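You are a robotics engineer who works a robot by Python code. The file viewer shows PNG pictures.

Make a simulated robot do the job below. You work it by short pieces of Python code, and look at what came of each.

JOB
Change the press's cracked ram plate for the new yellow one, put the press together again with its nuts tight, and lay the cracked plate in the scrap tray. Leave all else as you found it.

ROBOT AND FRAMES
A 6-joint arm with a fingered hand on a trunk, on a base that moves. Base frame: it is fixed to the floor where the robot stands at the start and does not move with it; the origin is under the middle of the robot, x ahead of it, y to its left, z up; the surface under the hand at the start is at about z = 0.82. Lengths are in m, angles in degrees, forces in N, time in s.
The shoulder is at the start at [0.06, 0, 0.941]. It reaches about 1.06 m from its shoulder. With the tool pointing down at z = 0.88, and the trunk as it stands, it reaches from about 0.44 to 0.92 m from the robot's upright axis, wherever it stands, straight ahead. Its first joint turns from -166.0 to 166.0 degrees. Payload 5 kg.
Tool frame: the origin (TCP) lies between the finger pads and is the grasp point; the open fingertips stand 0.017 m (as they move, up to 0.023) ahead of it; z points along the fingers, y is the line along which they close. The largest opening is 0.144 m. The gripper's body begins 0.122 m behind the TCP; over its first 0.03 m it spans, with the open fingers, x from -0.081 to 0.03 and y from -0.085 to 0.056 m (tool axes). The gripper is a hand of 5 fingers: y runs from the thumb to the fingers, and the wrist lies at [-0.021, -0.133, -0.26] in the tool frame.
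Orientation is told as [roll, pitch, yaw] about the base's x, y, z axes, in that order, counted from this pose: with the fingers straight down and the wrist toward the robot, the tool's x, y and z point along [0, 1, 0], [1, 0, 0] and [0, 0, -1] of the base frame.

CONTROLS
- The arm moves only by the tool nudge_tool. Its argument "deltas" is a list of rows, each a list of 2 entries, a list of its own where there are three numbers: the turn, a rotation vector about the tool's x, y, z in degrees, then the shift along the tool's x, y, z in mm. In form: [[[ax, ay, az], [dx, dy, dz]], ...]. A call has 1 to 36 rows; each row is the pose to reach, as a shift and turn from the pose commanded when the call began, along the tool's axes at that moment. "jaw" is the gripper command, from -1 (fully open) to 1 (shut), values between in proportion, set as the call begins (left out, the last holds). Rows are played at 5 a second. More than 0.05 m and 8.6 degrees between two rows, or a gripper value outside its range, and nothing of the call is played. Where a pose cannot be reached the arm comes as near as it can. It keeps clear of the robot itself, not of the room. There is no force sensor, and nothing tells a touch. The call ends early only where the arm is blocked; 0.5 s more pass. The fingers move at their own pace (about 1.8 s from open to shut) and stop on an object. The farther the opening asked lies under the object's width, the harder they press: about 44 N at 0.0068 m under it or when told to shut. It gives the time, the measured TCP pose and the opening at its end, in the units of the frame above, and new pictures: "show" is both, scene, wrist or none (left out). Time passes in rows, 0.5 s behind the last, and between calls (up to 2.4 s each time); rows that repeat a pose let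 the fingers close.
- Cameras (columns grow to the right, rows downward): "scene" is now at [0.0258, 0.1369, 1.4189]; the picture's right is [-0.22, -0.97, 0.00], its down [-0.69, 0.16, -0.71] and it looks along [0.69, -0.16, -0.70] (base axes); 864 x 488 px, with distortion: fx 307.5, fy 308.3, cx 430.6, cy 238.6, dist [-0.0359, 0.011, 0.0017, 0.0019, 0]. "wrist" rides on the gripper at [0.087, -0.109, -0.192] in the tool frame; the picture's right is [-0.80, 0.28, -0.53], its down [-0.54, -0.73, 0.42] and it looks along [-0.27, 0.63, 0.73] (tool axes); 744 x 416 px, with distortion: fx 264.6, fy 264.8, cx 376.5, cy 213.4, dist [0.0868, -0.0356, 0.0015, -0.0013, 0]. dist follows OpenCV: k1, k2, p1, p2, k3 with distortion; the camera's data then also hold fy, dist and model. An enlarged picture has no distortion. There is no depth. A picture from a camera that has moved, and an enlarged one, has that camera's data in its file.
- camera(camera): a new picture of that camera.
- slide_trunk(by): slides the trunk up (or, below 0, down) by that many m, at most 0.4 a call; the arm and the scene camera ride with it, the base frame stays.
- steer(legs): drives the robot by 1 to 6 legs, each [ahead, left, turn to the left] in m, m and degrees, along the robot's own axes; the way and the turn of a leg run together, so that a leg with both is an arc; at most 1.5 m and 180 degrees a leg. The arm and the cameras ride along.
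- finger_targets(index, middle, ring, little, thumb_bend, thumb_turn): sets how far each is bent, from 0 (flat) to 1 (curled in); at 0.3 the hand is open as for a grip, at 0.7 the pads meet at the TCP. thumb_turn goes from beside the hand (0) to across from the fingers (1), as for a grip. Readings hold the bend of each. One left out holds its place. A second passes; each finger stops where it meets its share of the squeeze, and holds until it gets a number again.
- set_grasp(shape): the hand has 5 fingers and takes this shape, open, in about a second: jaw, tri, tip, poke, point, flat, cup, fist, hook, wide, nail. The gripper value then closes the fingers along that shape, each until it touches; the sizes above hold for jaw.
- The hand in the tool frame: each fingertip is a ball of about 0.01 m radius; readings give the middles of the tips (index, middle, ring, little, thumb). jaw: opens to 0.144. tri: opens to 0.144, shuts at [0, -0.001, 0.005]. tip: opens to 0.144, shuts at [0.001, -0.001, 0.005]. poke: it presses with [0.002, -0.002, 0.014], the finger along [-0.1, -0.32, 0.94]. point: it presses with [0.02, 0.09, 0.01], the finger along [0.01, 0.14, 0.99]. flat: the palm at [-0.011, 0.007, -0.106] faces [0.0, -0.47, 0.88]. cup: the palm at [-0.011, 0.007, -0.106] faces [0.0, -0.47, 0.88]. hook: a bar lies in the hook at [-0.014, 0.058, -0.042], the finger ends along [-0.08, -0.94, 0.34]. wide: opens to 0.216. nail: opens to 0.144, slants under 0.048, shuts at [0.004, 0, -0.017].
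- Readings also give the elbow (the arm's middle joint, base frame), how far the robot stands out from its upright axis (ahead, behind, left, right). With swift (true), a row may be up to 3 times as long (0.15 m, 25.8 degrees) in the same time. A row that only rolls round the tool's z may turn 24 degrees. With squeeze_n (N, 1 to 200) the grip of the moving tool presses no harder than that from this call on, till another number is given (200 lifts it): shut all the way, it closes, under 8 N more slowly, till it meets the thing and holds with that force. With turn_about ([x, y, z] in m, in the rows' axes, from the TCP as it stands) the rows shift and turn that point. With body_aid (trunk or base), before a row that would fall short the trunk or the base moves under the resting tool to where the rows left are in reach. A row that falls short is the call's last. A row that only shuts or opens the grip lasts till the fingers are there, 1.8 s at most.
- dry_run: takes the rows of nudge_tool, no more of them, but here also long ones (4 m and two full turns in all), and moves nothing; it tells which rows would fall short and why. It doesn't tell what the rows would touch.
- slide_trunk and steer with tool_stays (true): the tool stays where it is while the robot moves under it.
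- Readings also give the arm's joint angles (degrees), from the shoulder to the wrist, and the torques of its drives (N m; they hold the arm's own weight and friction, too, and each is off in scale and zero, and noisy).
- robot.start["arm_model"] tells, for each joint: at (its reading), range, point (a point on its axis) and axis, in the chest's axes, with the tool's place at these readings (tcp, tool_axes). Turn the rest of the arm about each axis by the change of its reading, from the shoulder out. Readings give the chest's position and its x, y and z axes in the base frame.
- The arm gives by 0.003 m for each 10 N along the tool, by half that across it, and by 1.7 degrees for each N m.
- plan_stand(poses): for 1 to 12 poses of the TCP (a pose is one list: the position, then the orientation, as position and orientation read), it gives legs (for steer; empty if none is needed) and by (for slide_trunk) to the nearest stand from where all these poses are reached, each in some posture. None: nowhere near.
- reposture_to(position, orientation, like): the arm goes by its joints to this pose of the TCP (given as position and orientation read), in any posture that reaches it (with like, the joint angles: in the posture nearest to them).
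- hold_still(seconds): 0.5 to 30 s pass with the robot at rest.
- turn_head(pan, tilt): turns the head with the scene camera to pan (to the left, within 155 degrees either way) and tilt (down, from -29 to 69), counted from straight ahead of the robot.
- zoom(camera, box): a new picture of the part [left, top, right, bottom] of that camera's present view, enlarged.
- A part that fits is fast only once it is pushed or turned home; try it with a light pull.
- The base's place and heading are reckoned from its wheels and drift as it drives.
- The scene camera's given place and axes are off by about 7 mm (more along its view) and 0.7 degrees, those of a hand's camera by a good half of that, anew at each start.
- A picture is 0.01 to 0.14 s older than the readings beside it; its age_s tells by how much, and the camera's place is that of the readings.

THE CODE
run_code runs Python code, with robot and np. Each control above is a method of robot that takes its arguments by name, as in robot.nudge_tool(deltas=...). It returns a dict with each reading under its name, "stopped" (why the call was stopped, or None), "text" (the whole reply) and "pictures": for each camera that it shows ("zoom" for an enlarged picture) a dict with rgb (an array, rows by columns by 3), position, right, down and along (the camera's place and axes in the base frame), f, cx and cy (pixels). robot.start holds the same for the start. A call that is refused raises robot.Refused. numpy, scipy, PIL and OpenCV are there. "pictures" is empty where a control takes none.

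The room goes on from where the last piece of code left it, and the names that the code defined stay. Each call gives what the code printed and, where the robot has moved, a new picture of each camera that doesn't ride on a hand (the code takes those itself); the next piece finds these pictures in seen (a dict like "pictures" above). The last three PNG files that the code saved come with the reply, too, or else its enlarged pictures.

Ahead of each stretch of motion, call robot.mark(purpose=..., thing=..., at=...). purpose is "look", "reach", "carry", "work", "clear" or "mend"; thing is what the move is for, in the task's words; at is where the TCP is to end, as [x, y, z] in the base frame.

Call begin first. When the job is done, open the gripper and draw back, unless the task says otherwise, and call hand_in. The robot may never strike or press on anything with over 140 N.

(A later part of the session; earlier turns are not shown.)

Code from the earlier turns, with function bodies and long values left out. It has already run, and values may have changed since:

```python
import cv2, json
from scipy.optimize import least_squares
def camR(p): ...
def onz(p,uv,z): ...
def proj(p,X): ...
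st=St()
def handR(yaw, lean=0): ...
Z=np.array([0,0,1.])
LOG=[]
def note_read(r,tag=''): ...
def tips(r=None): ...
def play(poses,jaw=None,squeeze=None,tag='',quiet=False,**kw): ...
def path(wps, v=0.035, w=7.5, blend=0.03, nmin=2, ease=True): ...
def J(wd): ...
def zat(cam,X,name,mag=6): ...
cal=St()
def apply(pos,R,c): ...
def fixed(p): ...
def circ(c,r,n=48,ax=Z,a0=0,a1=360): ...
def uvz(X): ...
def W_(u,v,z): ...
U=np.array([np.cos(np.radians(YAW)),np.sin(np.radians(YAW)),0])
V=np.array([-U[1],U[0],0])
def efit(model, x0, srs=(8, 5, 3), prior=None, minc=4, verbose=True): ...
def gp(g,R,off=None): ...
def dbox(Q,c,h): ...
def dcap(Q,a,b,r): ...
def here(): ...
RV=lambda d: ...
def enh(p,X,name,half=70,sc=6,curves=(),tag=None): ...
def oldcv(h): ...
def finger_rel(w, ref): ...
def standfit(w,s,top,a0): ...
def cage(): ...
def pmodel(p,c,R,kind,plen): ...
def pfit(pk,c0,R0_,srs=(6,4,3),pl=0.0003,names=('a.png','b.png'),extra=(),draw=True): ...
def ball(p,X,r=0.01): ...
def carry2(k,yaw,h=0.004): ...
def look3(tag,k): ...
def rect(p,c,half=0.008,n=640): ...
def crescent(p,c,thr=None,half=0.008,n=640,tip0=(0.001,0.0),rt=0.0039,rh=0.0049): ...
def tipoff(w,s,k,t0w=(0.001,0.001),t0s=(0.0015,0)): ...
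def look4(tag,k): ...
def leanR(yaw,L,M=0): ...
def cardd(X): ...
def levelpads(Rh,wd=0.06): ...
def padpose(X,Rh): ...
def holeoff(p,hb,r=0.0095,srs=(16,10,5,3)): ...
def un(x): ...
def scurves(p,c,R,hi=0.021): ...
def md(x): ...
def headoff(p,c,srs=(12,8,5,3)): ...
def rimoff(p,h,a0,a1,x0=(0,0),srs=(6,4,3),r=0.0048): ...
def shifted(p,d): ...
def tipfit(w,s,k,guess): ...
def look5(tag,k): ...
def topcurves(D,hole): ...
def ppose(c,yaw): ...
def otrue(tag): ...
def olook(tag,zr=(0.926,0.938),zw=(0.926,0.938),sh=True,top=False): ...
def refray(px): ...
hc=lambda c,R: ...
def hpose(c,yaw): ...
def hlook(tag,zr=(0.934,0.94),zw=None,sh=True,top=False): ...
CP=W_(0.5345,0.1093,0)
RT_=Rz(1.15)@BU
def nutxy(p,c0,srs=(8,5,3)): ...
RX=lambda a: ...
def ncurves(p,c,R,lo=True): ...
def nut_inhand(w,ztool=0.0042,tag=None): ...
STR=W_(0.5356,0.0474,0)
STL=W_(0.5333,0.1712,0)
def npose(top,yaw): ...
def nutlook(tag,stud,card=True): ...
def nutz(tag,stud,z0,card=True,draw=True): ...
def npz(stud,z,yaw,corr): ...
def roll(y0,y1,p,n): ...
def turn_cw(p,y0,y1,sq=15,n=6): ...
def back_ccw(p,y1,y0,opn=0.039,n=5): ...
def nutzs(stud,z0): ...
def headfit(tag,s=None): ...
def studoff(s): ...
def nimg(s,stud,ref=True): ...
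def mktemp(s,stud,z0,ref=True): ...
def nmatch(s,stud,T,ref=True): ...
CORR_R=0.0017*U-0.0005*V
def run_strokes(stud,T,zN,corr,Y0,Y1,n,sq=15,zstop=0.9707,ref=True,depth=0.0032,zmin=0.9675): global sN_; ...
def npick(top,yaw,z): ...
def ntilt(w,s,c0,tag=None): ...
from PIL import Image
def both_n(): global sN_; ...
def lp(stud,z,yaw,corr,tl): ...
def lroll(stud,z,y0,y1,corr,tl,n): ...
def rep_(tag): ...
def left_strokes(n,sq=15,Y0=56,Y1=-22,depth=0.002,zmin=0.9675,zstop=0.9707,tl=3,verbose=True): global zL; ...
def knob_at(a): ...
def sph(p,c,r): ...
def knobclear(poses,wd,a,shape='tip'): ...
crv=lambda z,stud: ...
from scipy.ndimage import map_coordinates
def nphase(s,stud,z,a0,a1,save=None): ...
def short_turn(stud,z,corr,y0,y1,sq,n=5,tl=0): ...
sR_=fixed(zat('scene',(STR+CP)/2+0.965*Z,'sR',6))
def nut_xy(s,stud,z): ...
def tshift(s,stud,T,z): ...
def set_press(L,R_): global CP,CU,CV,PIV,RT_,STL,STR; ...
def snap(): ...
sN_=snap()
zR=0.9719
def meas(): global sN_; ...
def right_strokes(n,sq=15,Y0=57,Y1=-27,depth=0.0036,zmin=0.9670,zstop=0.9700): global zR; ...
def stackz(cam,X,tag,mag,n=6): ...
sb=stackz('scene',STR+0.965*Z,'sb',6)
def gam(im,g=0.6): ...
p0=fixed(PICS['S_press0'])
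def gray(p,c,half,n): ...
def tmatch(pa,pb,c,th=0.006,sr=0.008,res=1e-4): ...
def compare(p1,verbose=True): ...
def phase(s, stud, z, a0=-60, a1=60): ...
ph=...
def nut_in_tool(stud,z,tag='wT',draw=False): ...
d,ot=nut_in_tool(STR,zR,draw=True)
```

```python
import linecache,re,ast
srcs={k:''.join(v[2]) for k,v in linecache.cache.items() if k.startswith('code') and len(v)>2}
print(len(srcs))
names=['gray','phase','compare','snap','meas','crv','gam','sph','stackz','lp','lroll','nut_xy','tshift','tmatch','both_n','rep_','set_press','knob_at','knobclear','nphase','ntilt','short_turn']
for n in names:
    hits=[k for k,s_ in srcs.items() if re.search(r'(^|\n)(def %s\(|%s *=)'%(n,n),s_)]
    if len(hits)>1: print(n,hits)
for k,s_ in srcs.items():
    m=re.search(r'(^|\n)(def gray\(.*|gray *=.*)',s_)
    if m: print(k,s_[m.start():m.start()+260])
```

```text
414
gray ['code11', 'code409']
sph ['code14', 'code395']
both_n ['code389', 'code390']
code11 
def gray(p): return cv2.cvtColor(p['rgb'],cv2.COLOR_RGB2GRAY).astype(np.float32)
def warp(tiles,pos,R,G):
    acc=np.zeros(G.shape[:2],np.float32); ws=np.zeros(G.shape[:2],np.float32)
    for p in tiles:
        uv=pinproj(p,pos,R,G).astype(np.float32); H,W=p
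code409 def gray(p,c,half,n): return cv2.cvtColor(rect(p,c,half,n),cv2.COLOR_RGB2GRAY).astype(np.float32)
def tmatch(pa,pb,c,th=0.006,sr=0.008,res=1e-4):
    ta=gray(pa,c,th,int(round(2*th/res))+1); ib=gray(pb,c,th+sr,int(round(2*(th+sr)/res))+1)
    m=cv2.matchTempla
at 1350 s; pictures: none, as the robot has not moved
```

```python
def rgray(p,c,half,n): return cv2.cvtColor(rect(p,c,half,n),cv2.COLOR_RGB2GRAY).astype(np.float32)
def gray(p): return cv2.cvtColor(p['rgb'],cv2.COLOR_RGB2GRAY).astype(np.float32)
def tmatch(pa,pb,c,th=0.006,sr=0.008,res=1e-4):
    ta=rgray(pa,c,th,int(round(2*th/res))+1); ib=rgray(pb,c,th+sr,int(round(2*(th+sr)/res))+1)
    m=cv2.matchTemplate(ib,ta,cv2.TM_CCOEFF_NORMED); _,v,_,(x,y)=cv2.minMaxLoc(m)
    def sub(a,b,c_): return 0.5*(a-c_)/(a-2*b+c_+1e-12)
    fx_=sub(m[y,x-1],m[y,x],m[y,x+1]) if 0<x<m.shape[1]-1 else 0; fy_=sub(m[y-1,x],m[y,x],m[y+1,x]) if 0<y<m.shape[0]-1 else 0
    k=(m.shape[0]-1)/2; return np.array([-(y+fy_-k),-(x+fx_-k)])*res,v
m=re.search(r'(def sph\(.*|sph *=.*)',srcs['code14']); print(srcs['code14'][m.start():m.start()+300])
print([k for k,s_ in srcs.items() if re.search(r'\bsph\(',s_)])
otrue('264'); print('stud - true',(uvz(STR-st.tp)*1000).round(1), 'true-meas',(uvz(st.tp-st.mp)*1000).round(1))
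for L in LOG[-14:]:
    r=L['r']; print(round(r['clock']),np.round(uvz(np.array(r['position'])-L['cp'])*1000,1),r['orientation'],r['joint angles'])
```

```text
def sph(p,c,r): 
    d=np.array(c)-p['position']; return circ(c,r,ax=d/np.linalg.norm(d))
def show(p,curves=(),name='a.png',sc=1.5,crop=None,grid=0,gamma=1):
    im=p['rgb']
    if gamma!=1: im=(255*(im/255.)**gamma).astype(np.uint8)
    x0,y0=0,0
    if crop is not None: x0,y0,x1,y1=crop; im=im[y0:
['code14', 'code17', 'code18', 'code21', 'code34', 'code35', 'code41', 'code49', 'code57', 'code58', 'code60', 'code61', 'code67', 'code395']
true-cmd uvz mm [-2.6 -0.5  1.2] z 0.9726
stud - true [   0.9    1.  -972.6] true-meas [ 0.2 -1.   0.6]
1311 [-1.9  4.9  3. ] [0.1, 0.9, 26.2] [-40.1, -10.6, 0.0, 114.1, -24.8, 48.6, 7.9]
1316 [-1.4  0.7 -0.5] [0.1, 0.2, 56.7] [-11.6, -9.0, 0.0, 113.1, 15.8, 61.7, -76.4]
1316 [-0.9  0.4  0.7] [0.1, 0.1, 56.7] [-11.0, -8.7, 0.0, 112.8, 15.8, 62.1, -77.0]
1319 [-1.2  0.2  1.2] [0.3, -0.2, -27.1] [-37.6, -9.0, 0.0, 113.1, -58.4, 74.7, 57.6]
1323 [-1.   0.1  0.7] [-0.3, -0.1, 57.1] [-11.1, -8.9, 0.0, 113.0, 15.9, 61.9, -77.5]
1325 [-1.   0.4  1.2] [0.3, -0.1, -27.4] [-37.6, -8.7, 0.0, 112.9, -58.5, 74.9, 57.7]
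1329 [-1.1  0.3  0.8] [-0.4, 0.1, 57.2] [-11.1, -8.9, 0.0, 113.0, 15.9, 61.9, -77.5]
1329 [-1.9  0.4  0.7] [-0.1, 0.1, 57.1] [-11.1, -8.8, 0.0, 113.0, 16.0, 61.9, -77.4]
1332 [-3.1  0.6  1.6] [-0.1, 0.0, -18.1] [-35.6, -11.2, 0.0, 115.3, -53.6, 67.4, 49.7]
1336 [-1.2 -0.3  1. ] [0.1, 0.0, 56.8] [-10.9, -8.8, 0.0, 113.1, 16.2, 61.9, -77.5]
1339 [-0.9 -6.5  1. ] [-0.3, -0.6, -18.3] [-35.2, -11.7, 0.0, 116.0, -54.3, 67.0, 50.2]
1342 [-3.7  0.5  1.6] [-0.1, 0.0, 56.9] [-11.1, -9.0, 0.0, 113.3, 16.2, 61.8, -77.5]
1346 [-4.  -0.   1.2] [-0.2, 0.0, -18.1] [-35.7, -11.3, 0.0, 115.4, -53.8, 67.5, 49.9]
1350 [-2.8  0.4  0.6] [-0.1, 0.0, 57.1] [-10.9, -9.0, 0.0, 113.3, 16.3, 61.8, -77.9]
at 1350 s; pictures: 1872_zoom.png, 1873_zoom.png
```

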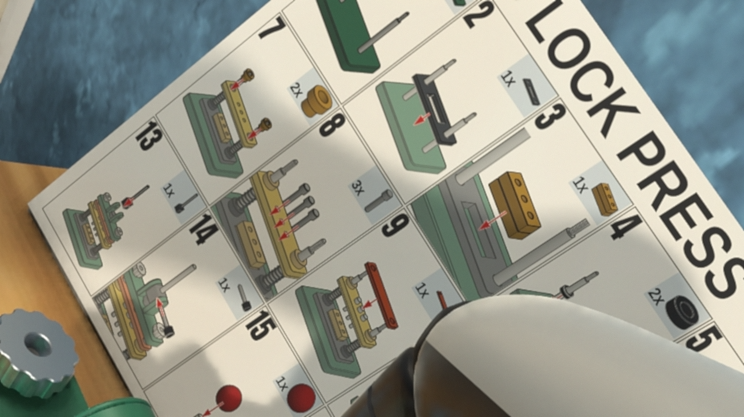

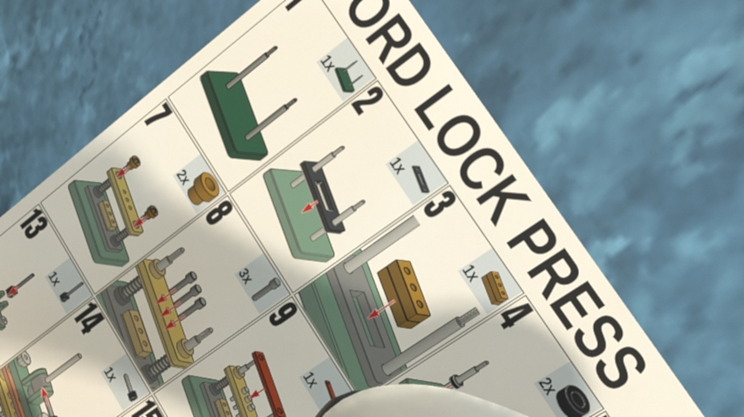

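```python
def sph(p,c,r):
    d=np.array(c)-p['position']; return circ(c,r,ax=d/np.linalg.norm(d))
def rstroke(stud,z,c0,c1,Y0,Y1,sq,n=6,tl=0,back=True):
    w=np.ones(n); w[0]=w[-1]=0.6; s_=np.cumsum(w)/w.sum()
    play([lp(stud,z,Y0,c0,tl)]+[lp(stud,z,Y0+(Y1-Y0)*t,c0+(c1-c0)*t,tl) for t in s_],jaw=1,squeeze=sq,quiet=True); rep_('turn')
    if st.bad or not back: return
    m=max(3,n-1); w=np.ones(m); w[0]=w[-1]=0.6; s_=np.cumsum(w)/w.sum()
    play([here(),lp(stud,z,Y1+4,c1,tl)]+[lp(stud,z,Y1+4+(Y0-Y1-4)*t,c1+(c0-c1)*t,tl) for t in s_],jaw=J(0.039),quiet=True); rep_('back')
c0R=0.0022*U-0.0001*V; c1R=0.0008*U-0.0002*V
def rcycle(Y1,sq,n=6):
    global zR
    ph=phase(sN_,STR,zR,-45,45); z0=zR
    rstroke(STR,0.9660,c0R,c1R,57,Y1,sq,n)
    a,b=meas(); zR=b[0]-(a[0]-0.9707); d=(phase(sN_,STR,zR,-45,45)-ph)%30
    print('z %.4f dz %.2f phase step %.1f'%(zR,(zR-z0)*1000,d)); return zR-z0,d
dz,d=rcycle(-18,22)
if dz<-0.00015 and not st.bad: dz,d=rcycle(-18,22)
```

```text
turn: t 1352 err [-3.6  1.4  2.7] w 0.0213 tips [[2.1, 20.5, 4.5], [-1.7, -16.9, 4.5]] F uvz [-1.7  0.   1.3] M [ 0.06 -0.08  0.11]
  back: t 1356 err [-0.8  0.9  1.1] w 0.0386 tips [[0.5, 29.3, 6.2], [-0.2, -31.3, 3.6]] F uvz [ 0.7  0.5 -2.4] M [-0.08  0.08 -0.09]
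  left 0.9707 lat [0. 0.] q 0.99 | right 0.9710 lat [-0.  -0.1] q 0.98
z 0.9710 dz -0.01 phase step 18.1
at 1356 s; pictures: scene, sN.png
```

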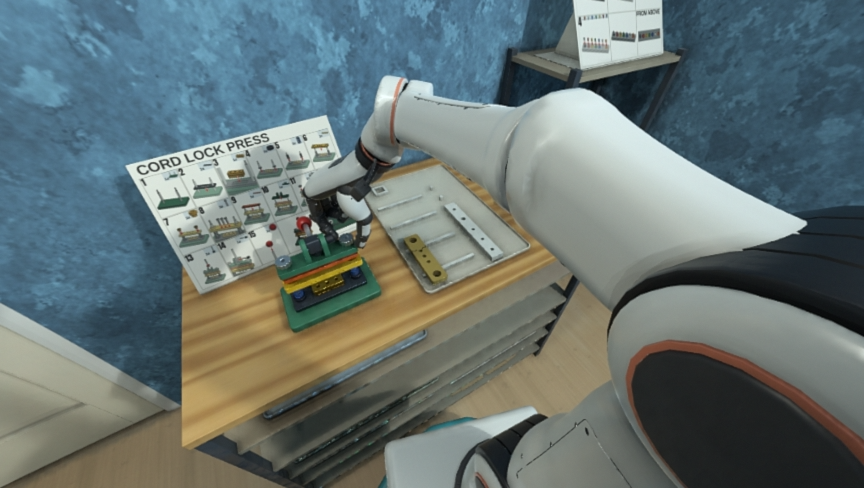

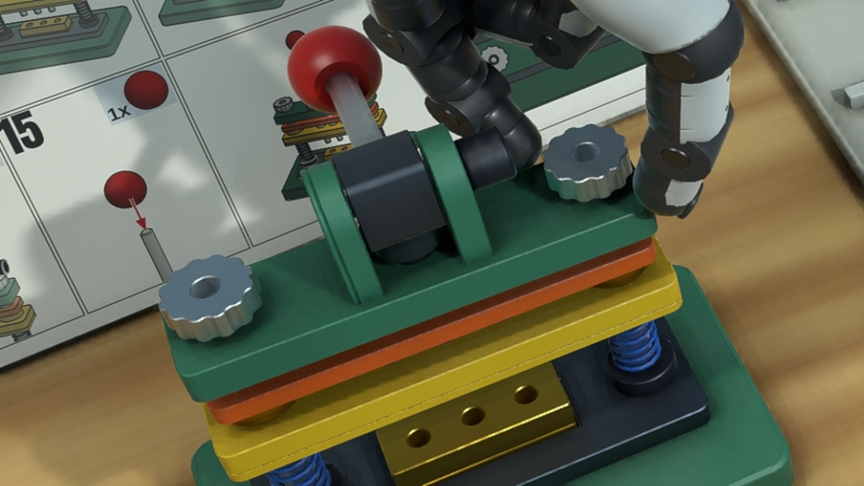

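```python
def compare(p1,verbose=True):
    base={'dieFR':((663,275),0.846,0.009),'dieFRb':((640,290),0.846,0.006),'baseFR':((738,322),0.836,0.009),'washL':((303,380),0.852,0.007),'washR':((610,258),0.852,0.007),'hole1':((403,306),0.856,0.005),'hole2':((452,286),0.856,0.005),'hole3':((501,266),0.856,0.005),'blockL':((385,345),0.852,0.006),'blockR':((546,285),0.852,0.006),'dieFL':((287,436),0.846,0.006),'baseRL':((198,330),0.836,0.006)}
    A_=[];b_=[]
    for k,(px,z,th) in base.items():
        c=onz(p0,px,z); d,q=tmatch(p0,p1,c,th); r=uvz(c)[:2]-np.array([0.535,0.11])
        if verbose: print(k,uvz(c).round(4),(d*1000).round(2),round(q,2))
        if q>0.88 and not k.startswith(('hole','block')): A_+=[[1,0,-r[1]],[0,1,r[0]]]; b_+=list(d)
    A_=np.array(A_);b_=np.array(b_)
    x=least_squares(lambda x:(A_@x-b_)*1000,np.zeros(3),loss='soft_l1',f_scale=0.1,x_scale=1e-3).x; print('rigid',(x[:2]*1000).round(2),np.degrees(x[2]).round(2),'res',((A_@x-b_)*1000).round(2))
    out={}
    for k,(px,z,th) in {'nutL':((204,172),0.9703,0.0062),'nutR':((551,48),0.9703,0.0062),'headFL':((189,255),0.956,0.007),'headFR':((612,112),0.95,0.006),'earL':((355,180),0.956,0.008),'earR':((455,143),0.956,0.008),'orangeFL':((215,285),0.931,0.006),'orangeFR':((612,135),0.931,0.006)}.items():
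        c=onz(p0,px,z); d,q=tmatch(p0,p1,c,th); r=uvz(c)[:2]-np.array([0.535,0.11]); e=d-(x[:2]+x[2]*np.array([-r[1],r[0]]))
        ry=uvz(c-p1['position']); ry=ry[:2]/-ry[2]; dz=e@ry/(ry@ry); out[k]=dz
        print(k,uvz(c).round(4),'apparent dz %.2f'%(dz*1000),'lat',((e-dz*ry)*1000).round(2),'q %.2f'%q)
    return x,out
p1=stackz('scene',CP+0.915*Z,'s265',5.0)
x_,out_=compare(p1)
c=onz(p0,(551,48),0.9703); sh=x_[:2]+x_[2]*np.array([0.06,0.0])
Image.fromarray(np.hstack([rect(p0,c-0.008*U,0.028,700),rect(p1,c-0.008*U+sh[0]*U+sh[1]*V,0.028,700)])).save('a.png')
```

```text
dieFR [0.5158 0.033  0.846 ] [ 0.04 -4.42] 0.99
dieFRb [0.5132 0.0442 0.846 ] [ 0.1  -2.22] 0.99
baseFR [0.4852 0.0133 0.836 ] [ 0.  -4.7] 0.97
washL [0.5324 0.1752 0.852 ] [ 0.99 -4.64] 0.98
washR [0.5304 0.0499 0.852 ] [ 0.5  -5.75] 0.97
hole1 [0.5452 0.1316 0.856 ] [-0.09 -3.93] 0.99
hole2 [0.5453 0.1115 0.856 ] [-0.11 -3.89] 0.99
hole3 [0.5454 0.091  0.856 ] [-0.16 -3.91] 0.99
blockL [0.5331 0.143  0.852 ] [-0.02 -3.91] 0.97
blockR [0.5301 0.0777 0.852 ] [-0.18 -4.27] 0.93
dieFL [0.5145 0.1871 0.846 ] [ 1.06 -4.44] 0.99
baseRL [0.5923 0.2089 0.836 ] [ 1.17 -5.41] 1.0
rigid [ 0.58 -4.69] -0.36 res [ 0.05 -0.15  0.06 -2.33 -0.04  0.32  0.   -0.03 -0.3   1.09  0.   -0.12  0.03  0.36]
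nutL [0.5366 0.173  0.9703] apparent dz -0.19 lat [ 0.04 -0.32] q 0.97
nutR [0.5364 0.0498 0.9703] apparent dz 0.63 lat [-0.05 -0.35] q 0.79
headFL [0.5157 0.1864 0.956 ] apparent dz -0.21 lat [-0.05  0.3 ] q 0.99
headFR [0.5141 0.0378 0.95  ] apparent dz -2.90 lat [0.06 0.34] q 0.85
earL [0.5217 0.1292 0.956 ] apparent dz -0.31 lat [-0.01  0.24] q 0.99
earR [0.5216 0.0935 0.956 ] apparent dz -0.35 lat [0.01 0.17] q 0.99
orangeFL [0.5221 0.1848 0.931 ] apparent dz -0.64 lat [ 0.07 -0.47] q 0.90
orangeFR [0.5211 0.0386 0.931 ] apparent dz -0.51 lat [-0.   -0.01] q 0.91
at 1356 s; pictures: s265.png, a.png
```

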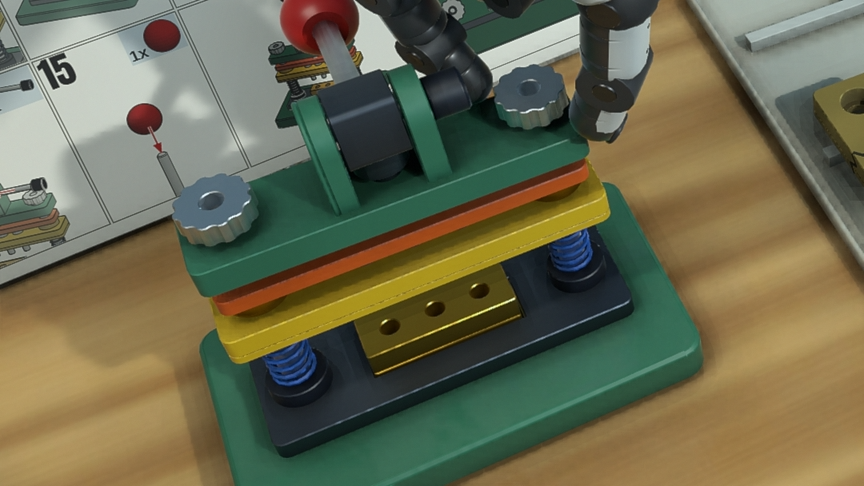

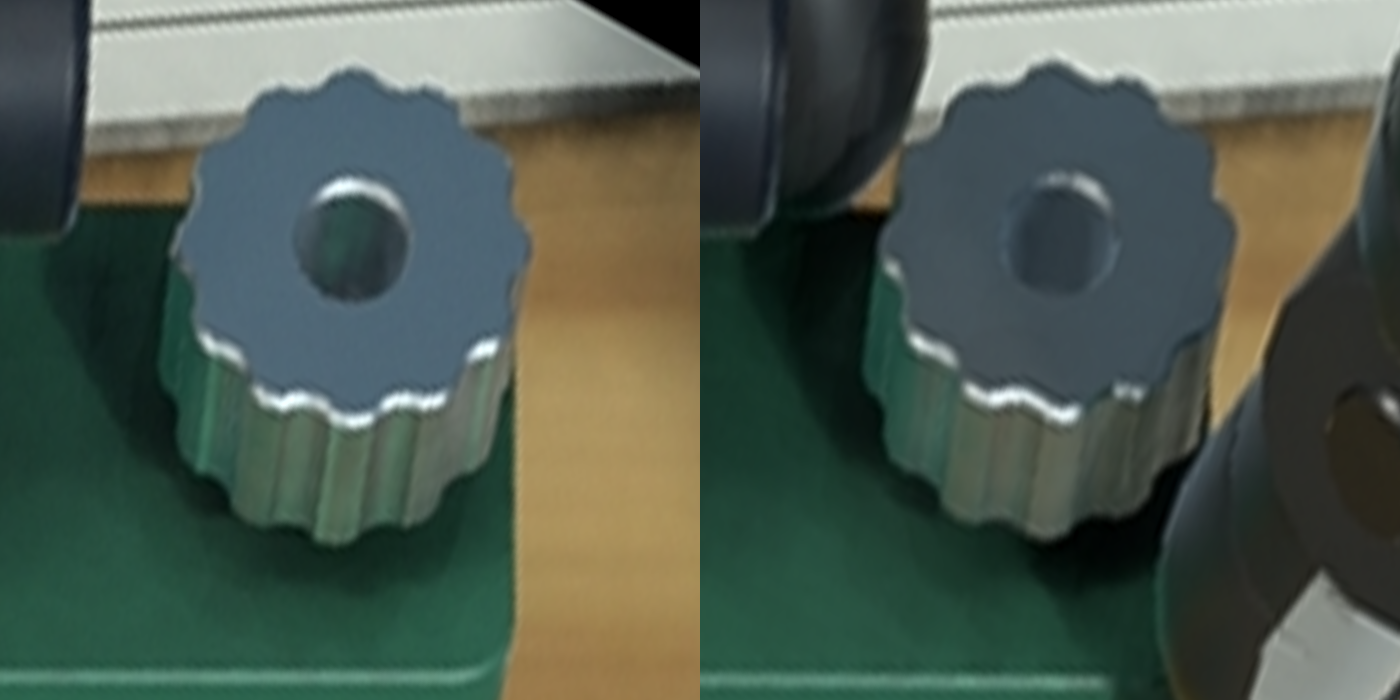

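```python
prev=None
for L in LOG[-130:]:
    r=L['r']
    if prev is not None and r['orientation'][2]<30 and r['width']<0.03:
        print('t %.1f dt %.1f'%(r['clock'],r['clock']-prev['r']['clock']),'v %.3f'%uvz(np.array(r['position']))[1],'cz %.4f'%L['cp'][2],'step from last cmd %.2f mm'%(np.linalg.norm(L['cp']-prev['cp'])*1000),'errz %.1f'%((r['position'][2]-L['cp'][2])*1000),'w',r['width'],'yaw',r['orientation'][2],np.round(np.array(r['fingertips'])[[0,4]]*1000,1).tolist())
    prev=L
```

```text
t 953.4 dt 1.0 v 0.112 cz 0.9354 step from last cmd 12.50 mm errz -1.6 w 0.029 yaw 16.6 [[12.4, 22.9, 4.6], [-0.8, -22.8, 4.3]]
t 1043.7 dt 3.6 v 0.047 cz 0.9760 step from last cmd 0.80 mm errz 0.8 w 0.024 yaw -29.2 [[1.3, 18.0, 4.6], [0.2, -19.0, 2.8]]
t 1050.1 dt 3.0 v 0.047 cz 0.9765 step from last cmd 0.00 mm errz -1.3 w 0.0219 yaw -29.5 [[1.2, 18.7, 4.8], [-0.2, -19.1, 3.5]]
t 1056.6 dt 3.1 v 0.049 cz 0.9762 step from last cmd 0.00 mm errz -0.2 w 0.0229 yaw -29.4 [[2.1, 19.5, 4.2], [0.0, -20.0, 3.8]]
t 1062.9 dt 3.0 v 0.048 cz 0.9759 step from last cmd 0.00 mm errz 0.6 w 0.0227 yaw -29.4 [[1.2, 17.3, 4.7], [0.3, -18.3, 2.9]]
t 1069.0 dt 2.6 v 0.048 cz 0.9762 step from last cmd 0.00 mm errz 0.5 w 0.0179 yaw -28.9 [[1.0, 17.8, 5.9], [0.9, -20.1, 3.1]]
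t 1075.7 dt 3.2 v 0.049 cz 0.9761 step from last cmd 0.00 mm errz 0.8 w 0.0253 yaw -29.4 [[1.1, 20.9, 5.0], [0.0, -19.5, 2.9]]
t 1082.4 dt 3.2 v 0.047 cz 0.9755 step from last cmd 0.00 mm errz 1.5 w 0.0213 yaw -29.3 [[0.5, 18.1, 5.2], [-0.7, -19.5, 3.2]]
t 1088.7 dt 3.0 v 0.049 cz 0.9751 step from last cmd 0.00 mm errz -0.0 w 0.0206 yaw -29.3 [[1.1, 17.6, 5.8], [2.2, -17.8, 3.2]]
t 1094.9 dt 2.6 v 0.048 cz 0.9749 step from last cmd 0.00 mm errz 0.1 w 0.0209 yaw -29.6 [[2.1, 18.0, 5.6], [-1.8, -19.1, 2.9]]
t 1101.3 dt 3.1 v 0.048 cz 0.9746 step from last cmd 0.00 mm errz 2.0 w 0.0223 yaw -29.2 [[1.9, 17.8, 5.5], [2.0, -19.4, 3.1]]
t 1108.3 dt 2.9 v 0.047 cz 0.9743 step from last cmd 0.00 mm errz 1.1 w 0.0233 yaw -29.4 [[1.4, 19.7, 5.0], [0.6, -19.8, 2.8]]
t 1114.5 dt 3.1 v 0.045 cz 0.9741 step from last cmd 0.00 mm errz -0.1 w 0.0174 yaw -28.9 [[1.4, 17.2, 5.8], [-4.4, -19.3, 3.1]]
t 1121.0 dt 3.2 v 0.047 cz 0.9738 step from last cmd 0.00 mm errz 2.2 w 0.0244 yaw -29.2 [[0.7, 19.0, 3.8], [-0.6, -17.9, 3.3]]
t 1127.1 dt 2.9 v 0.045 cz 0.9736 step from last cmd 0.00 mm errz 1.1 w 0.0156 yaw -29.3 [[1.3, 18.2, 5.7], [-3.6, -16.8, 2.3]]
t 1148.4 dt 3.3 v 0.171 cz 0.9773 step from last cmd 1.00 mm errz 1.0 w 0.0213 yaw -22.4 [[1.1, 17.2, 4.5], [-0.1, -19.3, 3.7]]
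t 1154.5 dt 2.9 v 0.172 cz 0.9783 step from last cmd 0.00 mm errz -2.0 w 0.0219 yaw -22.3 [[0.7, 20.2, 4.8], [-0.2, -19.9, 4.6]]
t 1161.0 dt 3.2 v 0.173 cz 0.9774 step from last cmd 0.00 mm errz 0.4 w 0.0191 yaw -22.0 [[0.9, 16.6, 6.3], [3.2, -20.3, 3.4]]
t 1167.6 dt 2.7 v 0.172 cz 0.9781 step from last cmd 0.00 mm errz -1.4 w 0.0177 yaw -22.2 [[2.1, 17.9, 5.0], [-1.9, -19.0, 4.0]]
t 1173.5 dt 2.8 v 0.172 cz 0.9779 step from last cmd 0.03 mm errz -1.3 w 0.0208 yaw -22.4 [[0.9, 18.2, 5.7], [-0.8, -19.1, 2.9]]
t 1179.0 dt 2.4 v 0.172 cz 0.9777 step from last cmd 0.04 mm errz -0.4 w 0.0198 yaw -22.1 [[1.0, 17.9, 5.7], [-0.3, -19.0, 4.2]]
t 1185.8 dt 3.6 v 0.172 cz 0.9774 step from last cmd 0.02 mm errz -0.9 w 0.0245 yaw -22.2 [[0.2, 20.0, 5.2], [1.3, -19.4, 2.0]]
t 1194.0 dt 4.9 v 0.171 cz 0.9770 step from last cmd 0.13 mm errz -0.5 w 0.0236 yaw -22.3 [[2.2, 18.3, 5.0], [-1.0, -19.7, 2.9]]
t 1201.4 dt 4.3 v 0.170 cz 0.9768 step from last cmd 0.08 mm errz 2.5 w 0.0185 yaw -22.4 [[1.7, 17.1, 6.0], [-0.3, -18.7, 3.1]]
t 1208.9 dt 4.4 v 0.172 cz 0.9767 step from last cmd 0.07 mm errz 1.2 w 0.0204 yaw -22.3 [[0.9, 17.9, 5.8], [-1.6, -18.7, 3.5]]
t 1216.6 dt 4.3 v 0.173 cz 0.9765 step from last cmd 0.07 mm errz 2.6 w 0.022 yaw -22.0 [[0.7, 17.8, 5.1], [-0.6, -18.2, 3.2]]
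t 1224.1 dt 4.3 v 0.170 cz 0.9763 step from last cmd 0.05 mm errz 7.1 w 0.0221 yaw -22.1 [[2.0, 11.7, 2.8], [1.5, -14.0, 0.9]]
t 1230.6 dt 3.6 v 0.171 cz 0.9761 step from last cmd 0.07 mm errz 2.1 w 0.0215 yaw -22.3 [[2.3, 19.0, 4.8], [-3.7, -18.4, 2.6]]
t 1237.5 dt 3.8 v 0.172 cz 0.9760 step from last cmd 0.16 mm errz 2.8 w 0.0205 yaw -22.0 [[0.4, 18.1, 5.6], [0.7, -18.7, 2.4]]
t 1247.8 dt 3.3 v 0.171 cz 0.9740 step from last cmd 0.00 mm errz 1.7 w 0.0227 yaw -22.3 [[2.3, 17.8, 6.0], [-1.1, -18.4, 2.5]]
t 1253.5 dt 2.6 v 0.171 cz 0.9737 step from last cmd 0.02 mm errz 0.9 w 0.0179 yaw -22.3 [[0.9, 18.0, 5.7], [0.4, -19.9, 3.7]]
t 1259.0 dt 2.5 v 0.171 cz 0.9735 step from last cmd 0.02 mm errz 0.3 w 0.0213 yaw -22.3 [[1.4, 18.9, 5.0], [3.0, -17.8, 4.2]]
t 1264.9 dt 2.8 v 0.172 cz 0.9731 step from last cmd 0.13 mm errz -1.1 w 0.022 yaw -22.2 [[0.8, 20.0, 4.7], [-2.5, -19.1, 4.1]]
t 1269.9 dt 1.9 v 0.170 cz 0.9729 step from last cmd 0.07 mm errz 1.2 w 0.0252 yaw -22.4 [[1.4, 18.9, 5.5], [-0.9, -20.7, 3.1]]
t 1276.0 dt 3.0 v 0.170 cz 0.9728 step from last cmd 0.19 mm errz 0.9 w 0.0235 yaw -22.1 [[0.6, 15.9, 5.0], [0.1, -20.4, 3.2]]
t 1282.0 dt 2.8 v 0.171 cz 0.9726 step from last cmd 0.04 mm errz 0.4 w 0.0249 yaw -22.3 [[1.0, 18.0, 5.2], [0.6, -18.9, 2.9]]
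t 1287.4 dt 2.0 v 0.171 cz 0.9723 step from last cmd 0.06 mm errz 1.7 w 0.0188 yaw -22.3 [[2.3, 18.5, 5.3], [-1.2, -21.1, 4.1]]
t 1293.5 dt 2.7 v 0.172 cz 0.9721 step from last cmd 0.02 mm errz 0.6 w 0.0225 yaw -22.0 [[1.1, 18.7, 5.7], [0.4, -21.6, 2.6]]
t 1299.6 dt 3.0 v 0.173 cz 0.9719 step from last cmd 0.01 mm errz -0.4 w 0.0224 yaw -22.2 [[2.5, 16.6, 5.4], [1.8, -18.8, 2.5]]
t 1305.5 dt 2.8 v 0.167 cz 0.9718 step from last cmd 0.00 mm errz 1.9 w 0.0205 yaw -22.5 [[0.7, 18.8, 4.4], [-7.1, -15.1, 1.5]]
t 1310.9 dt 2.3 v 0.177 cz 0.9718 step from last cmd 0.00 mm errz 3.0 w 0.012 yaw 26.2 [[1.8, 16.9, 7.7], [3.9, -15.8, 3.7]]
t 1319.2 dt 2.8 v 0.044 cz 0.9733 step from last cmd 0.00 mm errz 1.2 w 0.019 yaw -27.1 [[2.6, 18.8, 5.8], [-0.5, -18.7, 3.2]]
t 1325.3 dt 2.6 v 0.044 cz 0.9731 step from last cmd 0.09 mm errz 1.2 w 0.0169 yaw -27.4 [[1.2, 17.8, 6.0], [-2.1, -18.7, 4.2]]
t 1332.5 dt 3.1 v 0.044 cz 0.9717 step from last cmd 0.08 mm errz 1.6 w 0.0211 yaw -18.1 [[1.1, 18.5, 3.4], [-0.6, -17.1, 4.0]]
t 1339.3 dt 3.5 v 0.037 cz 0.9714 step from last cmd 0.17 mm errz 1.0 w 0.0158 yaw -18.3 [[1.5, 14.1, 2.5], [-10.0, 4.9, -4.2]]
t 1346.2 dt 3.9 v 0.044 cz 0.9714 step from last cmd 0.00 mm errz 1.2 w 0.0222 yaw -18.1 [[2.1, 19.9, 3.9], [-3.1, -16.0, 3.4]]
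t 1352.3 dt 2.8 v 0.045 cz 0.9710 step from last cmd 1.03 mm errz 2.7 w 0.0213 yaw -18.3 [[2.1, 20.5, 4.5], [-1.7, -16.9, 4.5]]
at 1356 s; pictures: none, as the robot has not moved
```

```python
ph=phase(sN_,STR,zR,-45,45); z0=zR
zc=0.9645
q0=lp(STR,zc,57,0.0016*U-0.0004*V,0)
play([q0],quiet=True); rep_('down')
play([q0,q0,q0],jaw=1,squeeze=25,quiet=True); rep_('shut')
wA=fixed(zat('wrist',STR+0.966*Z,'wA',4))
rows=[lp(STR,zc,57-45*t,0.0016*U-0.0004*V-0.0006*t*U,0) for t in (0.1,0.28,0.46,0.64,0.82,1.0)]
play(rows,quiet=True); rep_('turn')
wB=fixed(zat('wrist',STR+0.966*Z,'wB',4))
```

```text
down: t 1356 err [-0.3 -2.   1.9] w 0.0387 tips [[0.5, 29.3, 6.2], [-0.2, -31.3, 3.6]] F uvz [ 2.3 -2.6  1.6] M [0.21 0.33 0.14]
  shut: t 1358 err [ 0.2 -3.5  4.4] w 0.0184 tips [[0.8, 26.7, 6.8], [-3.2, -18.9, 5.4]] F uvz [ 4.9 -9.4  8.2] M [-0.29  0.06 -0.31]
  turn: t 1360 err [ 3.  -2.6  1.7] w 0.0096 tips [[3.2, 7.0, 1.1], [-9.3, 10.6, -4.4]] F uvz [23.5 -9.3 -2.6] M [-0.14 -0.39  0.08]
at 1360 s; pictures: scene, wA.png, wB.png
```

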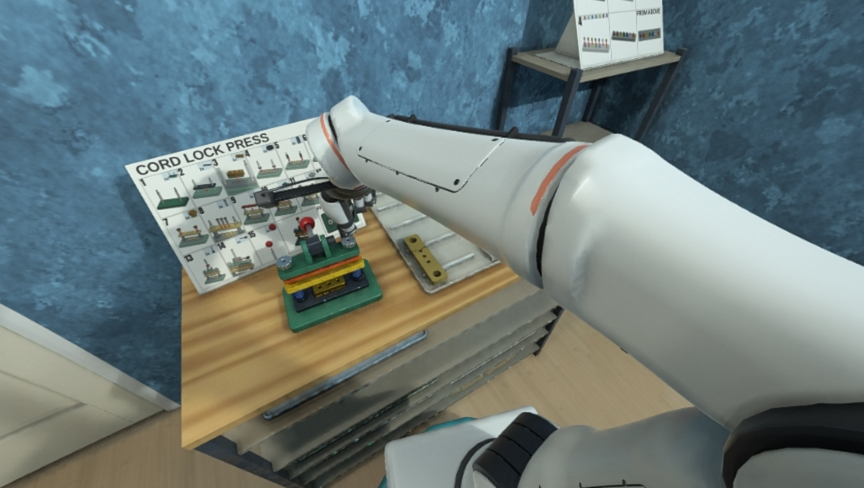

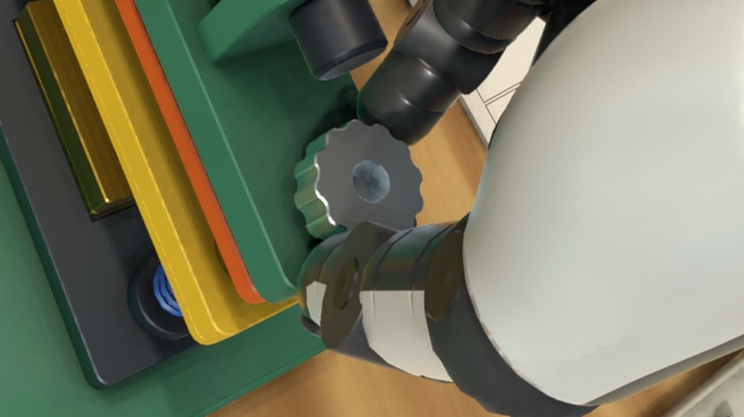

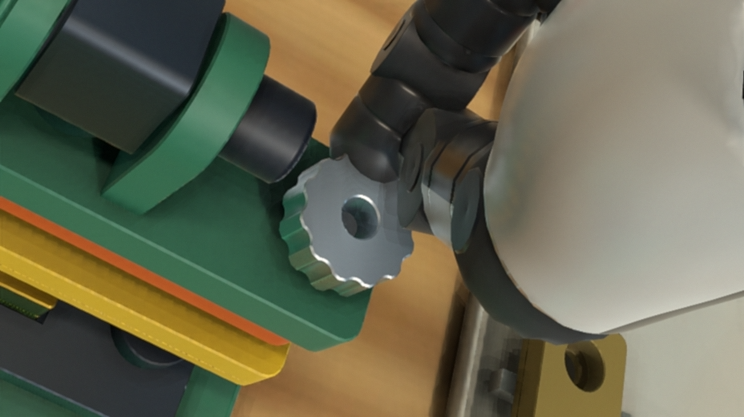

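```python
up=lp(STR,0.999,26,0.0012*U,0)
robot.mark(purpose="mend",thing="right nut",at=[float(x) for x in lp(STR,0.9665,26,0.0012*U,0)[0]])
p=st.p+0.003*U-0.002*V+0.002*Z
play([(p,st.R),(p+0.002*Z,st.R),(p+0.006*Z,st.R)],jaw=J(0.046),quiet=True); rep_('open')
play(path([up],v=0.02),quiet=True); rep_('up')
r=robot.set_grasp(shape='tri'); note_read(r); print(tips()*1000)
a,b=meas(); print(phase(sN_,STR,zR,-45,45),ph)
```

```text
open: t 1361 err [-4.  -0.1  0.2] w 0.0518 tips [[0.4, 32.8, 5.8], [1.9, -42.9, 4.7]] F uvz [ 0.6  0.1 -1. ] M [-0.15 -0.05 -0.13]
  up: t 1363 err [-0.9 -0.2  0.8] w 0.046 tips [[0.4, 32.8, 5.8], [-0.1, -34.7, 4.4]] F uvz [ 0.6 -0.1  0.1] M [-0.17  0.14 -0.06]
[[ 12.1  80.1   4.5]
 [-13.1  78.2   6.2]
 [-36.1  -9.7 -79.2]
 [-51.  -11.7 -88.2]
 [ -0.5 -82.    3.2]]
  left 0.9692 lat [ 0.2 -2. ] q 0.99 | right 0.9781 lat [0.1 0.7] q 0.39
12.556841132570407 26.01404127582739
at 1364 s; pictures: scene, sN.png
```

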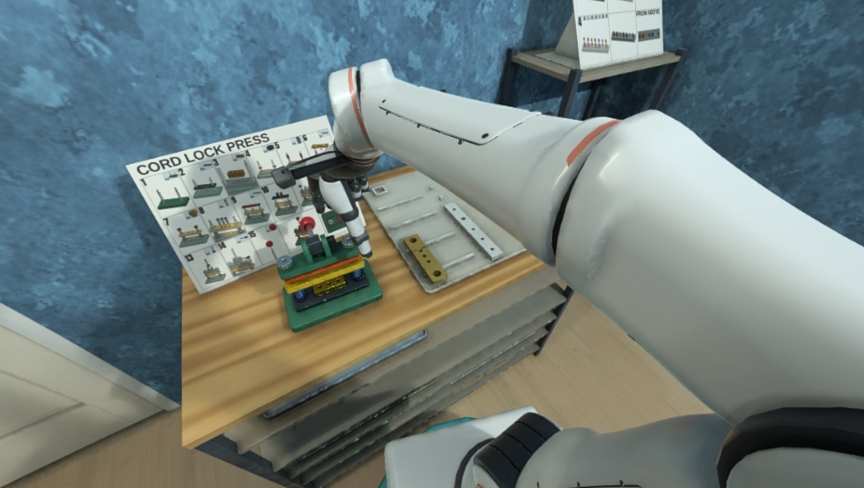

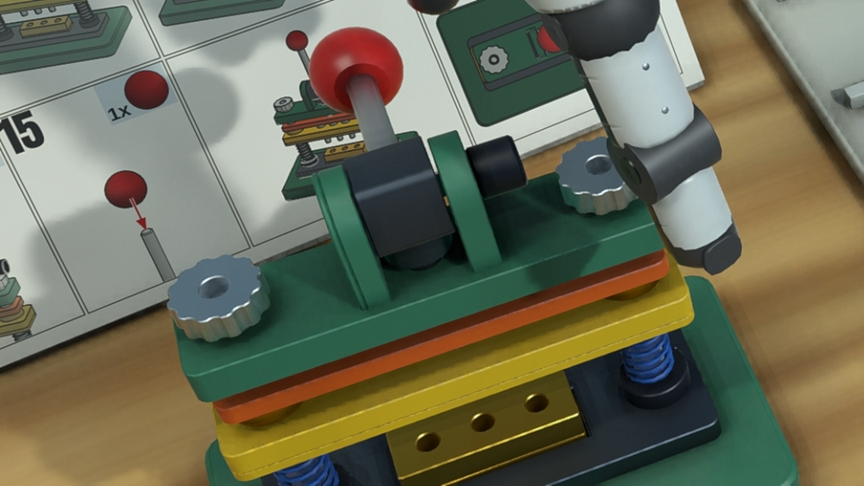

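```python
def locate(s,guessL,guessR,zl=0.9706,zr=0.9709):
    return nut_xy(s,guessL,zl),nut_xy(s,guessR,zr)
sN_=stackz('scene',CP+0.965*Z,'sN',6,3)
gl=np.r_[onz(sN_,(213,288),0.9706)[:2],0]; gr=np.r_[onz(sN_,(598,165),0.9709)[:2],0]
L_,R_=locate(sN_,gl,gr); print(uvz(L_),uvz(R_),np.linalg.norm(L_-R_))
otrue('266'); w=fixed(zat('wrist',R_+0.966*Z,'w266',4)); Rw=nut_xy(w,R_,0.9709); print(uvz(Rw))
enh(w,R_+0.966*Z,'a.png',half=130,sc=3.5,curves=crv(0.9709,Rw))
enh(sN_,(L_+R_)/2+0.965*Z,'b.png',half=280,sc=2,curves=crv(0.9709,R_)+crv(0.9706,L_))
```

```text
[0.5359 0.1662 0.    ] [0.5282 0.042  0.    ] 0.12444437018655087
true-cmd uvz mm [-3.  -0.6  0.5] z 1.0045
[0.5284 0.042  0.    ]
at 1371 s; pictures: w266.png, a.png, b.png
```

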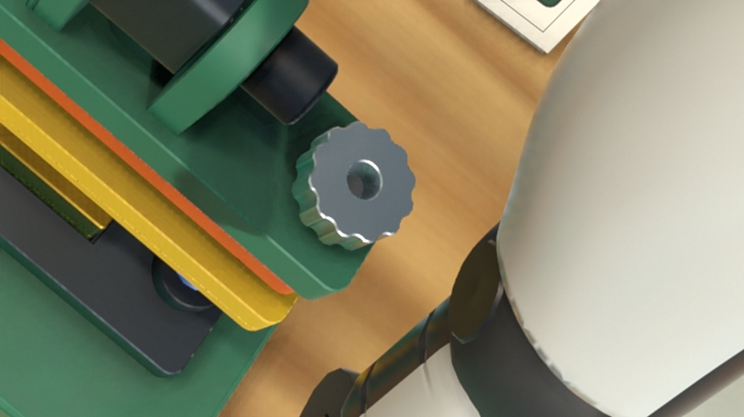

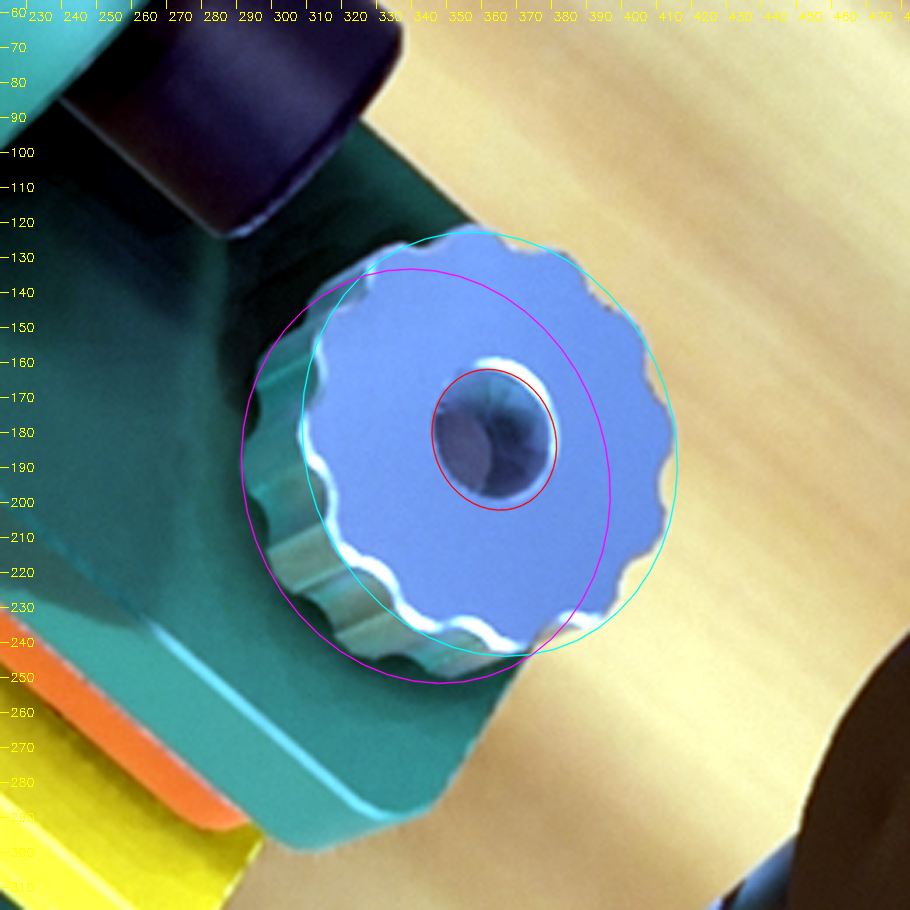

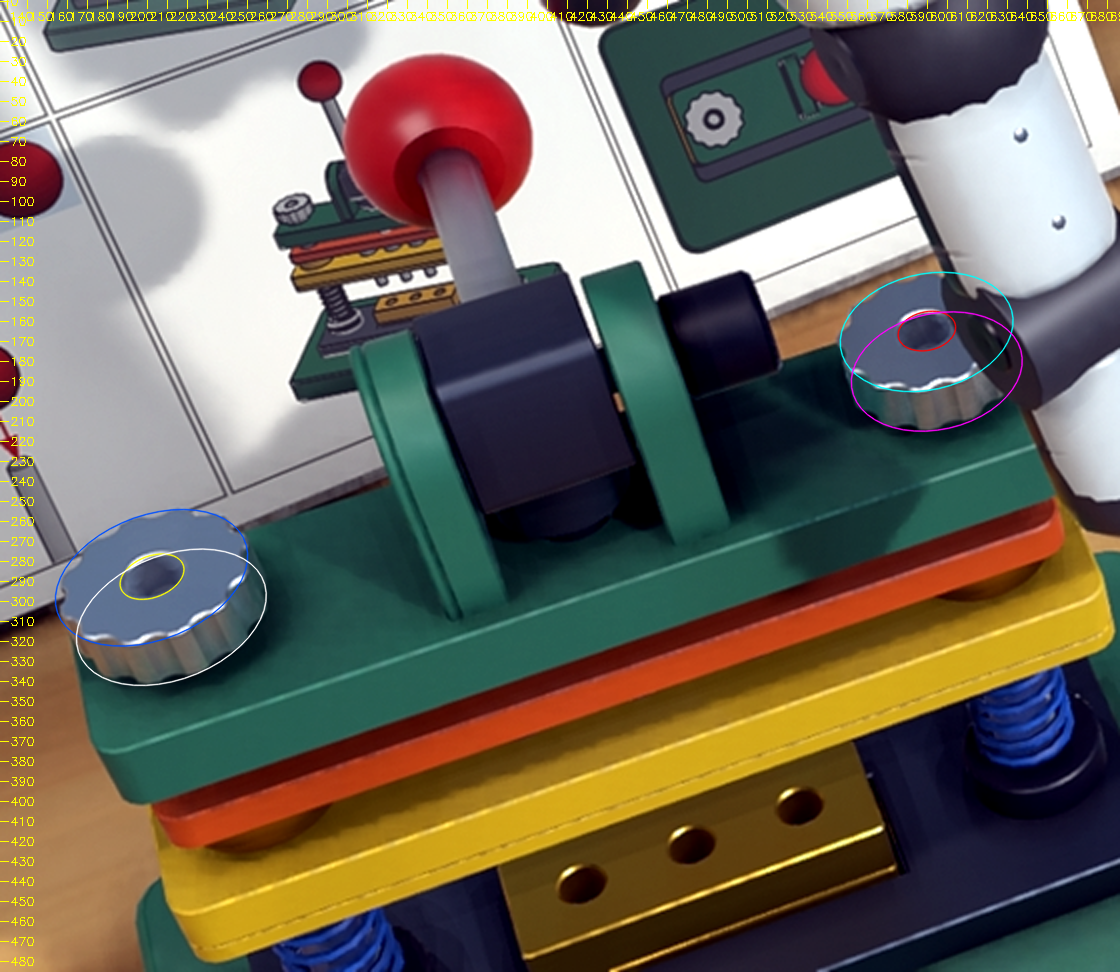

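```python
oldc=uvz(CP).copy(); set_press(W_(0.5359,0.1662,0),W_(0.5284,0.0425,0))
PYAW=17+np.degrees(np.arctan2(-(uvz(STL-STR))[0],uvz(STL-STR)[1])); print(PYAW)
def press_obst(X):
    Q=(X-CP)@RT_; o_={}
    o_['head']=dbox(Q,[0,0,0.949],[0.0156,0.0736,0.003])-0.004
    o_['ears']=dbox(Q,[0,0,0.977],[0.0155,0.0225,0.021]); o_['pin']=dcap(Q,[0,-0.02,0.9825],[0,-0.031,0.9825],0.0095)
    return o_
def tri_pts(wd):
    h=wd/2+0.01; S=[]
    def cap(a,b,r,n=4): S.extend([(np.array(a)+(np.array(b)-a)*t,r) for t in np.linspace(0,1,n)])
    for x in (0.0122,-0.013):
        hf=h-0.0014; cap([x,hf,0.0053],[x,hf+0.013,-0.018],0.0105); cap([x,hf+0.013,-0.018],[x,0.038+0.6*h,-0.05],0.0125); cap([x-0.004,hf+0.001,0.0175],[x+0.004,hf+0.001,0.0175],0.0015,3)
    ht=h+0.0014; cap([0,-ht,0.004],[0,-ht-0.015,-0.02],0.0115); cap([0,-ht-0.015,-0.02],[0,-0.045-0.5*h,-0.055],0.014); cap([-0.005,-ht-0.001,0.0165],[0.005,-ht-0.001,0.0165],0.0015,3)
    return np.array([s[0] for s in S]),np.array([s[1] for s in S])
OT3=np.array([-0.0005,0.0003,0.005])
def tp3(stud,z,th,corr=np.zeros(3),tl=-1.5): return gp(stud+z*Z+corr,RV(tl)@handR(PYAW+th),OT3)
def tclear(pose,wd):
    S,r=tri_pts(wd); X=pose[0]+S@pose[1].T; return {k:round(float((d-r).min())*1000,1) for k,d in press_obst(X).items()}
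for th in (15,10,5,0,-10,-20,-25,-30,-35):
    print(th,'R shut',tclear(tp3(STR,0.9665,th),0.0252),'open',tclear(tp3(STR,0.9665,th),0.036),'| L',-th,tclear(tp3(STL,0.9665,-th),0.0252))
```

```text
press [0.5322 0.1043 0.    ] yaw -3.47
13.530372293900617
15 R shut {'head': -2.6, 'ears': 10.3, 'pin': 5.5} open {'head': 1.7, 'ears': 10.9, 'pin': 9.3} | L -15 {'head': -2.6, 'ears': 10.4, 'pin': 46.0}
10 R shut {'head': -1.3, 'ears': 13.0, 'pin': 7.7} open {'head': 2.4, 'ears': 13.3, 'pin': 11.6} | L -10 {'head': -1.3, 'ears': 13.2, 'pin': 49.1}
5 R shut {'head': 0.2, 'ears': 14.8, 'pin': 9.8} open {'head': 3.1, 'ears': 15.8, 'pin': 13.6} | L -5 {'head': 0.2, 'ears': 15.0, 'pin': 51.8}
0 R shut {'head': 1.2, 'ears': 16.8, 'pin': 11.9} open {'head': 3.8, 'ears': 18.4, 'pin': 15.6} | L 0 {'head': 1.2, 'ears': 17.0, 'pin': 54.2}
-10 R shut {'head': -0.0, 'ears': 20.9, 'pin': 15.4} open {'head': 3.2, 'ears': 23.4, 'pin': 19.5} | L 10 {'head': -0.0, 'ears': 21.1, 'pin': 58.3}
-20 R shut {'head': -0.4, 'ears': 19.7, 'pin': 14.2} open {'head': 3.5, 'ears': 19.8, 'pin': 16.8} | L 20 {'head': -0.2, 'ears': 20.6, 'pin': 55.5}
-25 R shut {'head': -0.2, 'ears': 16.4, 'pin': 12.1} open {'head': 3.0, 'ears': 17.2, 'pin': 14.8} | L 25 {'head': 0.2, 'ears': 17.3, 'pin': 52.1}
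-30 R shut {'head': -1.4, 'ears': 13.1, 'pin': 9.9} open {'head': 2.3, 'ears': 14.6, 'pin': 12.7} | L 30 {'head': -1.0, 'ears': 14.0, 'pin': 48.7}
-35 R shut {'head': -2.4, 'ears': 9.8, 'pin': 7.6} open {'head': 1.1, 'ears': 11.3, 'pin': 10.3} | L 35 {'head': -2.1, 'ears': 10.7, 'pin': 45.3}
at 1371 s; pictures: none, as the robot has not moved
```

```python
C3=0.0022*U+0.0003*V
q=tp3(STR,0.9660,4,C3)
robot.mark(purpose="reach",thing="right nut",at=[float(x) for x in q[0]])
play([here(),here()]+path([(q[0]+0.02*Z,q[1]),q],v=0.012,blend=0.008),jaw=J(0.038),quiet=True); rep_('down'); print(tips()*1000)
otrue('267'); w=fixed(zat('wrist',STR+0.966*Z,'w267',4)); Rw=nut_xy(w,STR,0.9709); print(uvz(Rw-STR)*1000,'nut top in tool',st.tR.T@(Rw+0.9709*Z-st.tp)*1000)
enh(w,STR+0.966*Z,'a.png',half=180,sc=2.5,curves=crv(0.9709,Rw))
sN_=snap()
```

```text
down: t 1374 err [-2.   0.4  0.3] w 0.0378 tips [[13.3, 29.0, 6.5], [0.3, -29.7, 2.9]] F uvz [-0.2  0.2  1. ] M [-0.23  0.14 -0.1 ]
[[ 13.3  29.    6.5]
 [-13.3  28.2   5.3]
 [-36.1  -9.7 -79.2]
 [-51.2 -11.5 -87.8]
 [  0.3 -29.7   2.9]]
true-cmd uvz mm [-2.4 -0.5  0.4] z 0.9714
[ 0.3568 -0.7156  0.    ] nut top in tool [-0.9781  0.9993  0.4963]
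at 1374 s; pictures: scene, w267.png, a.png, sN.png
```

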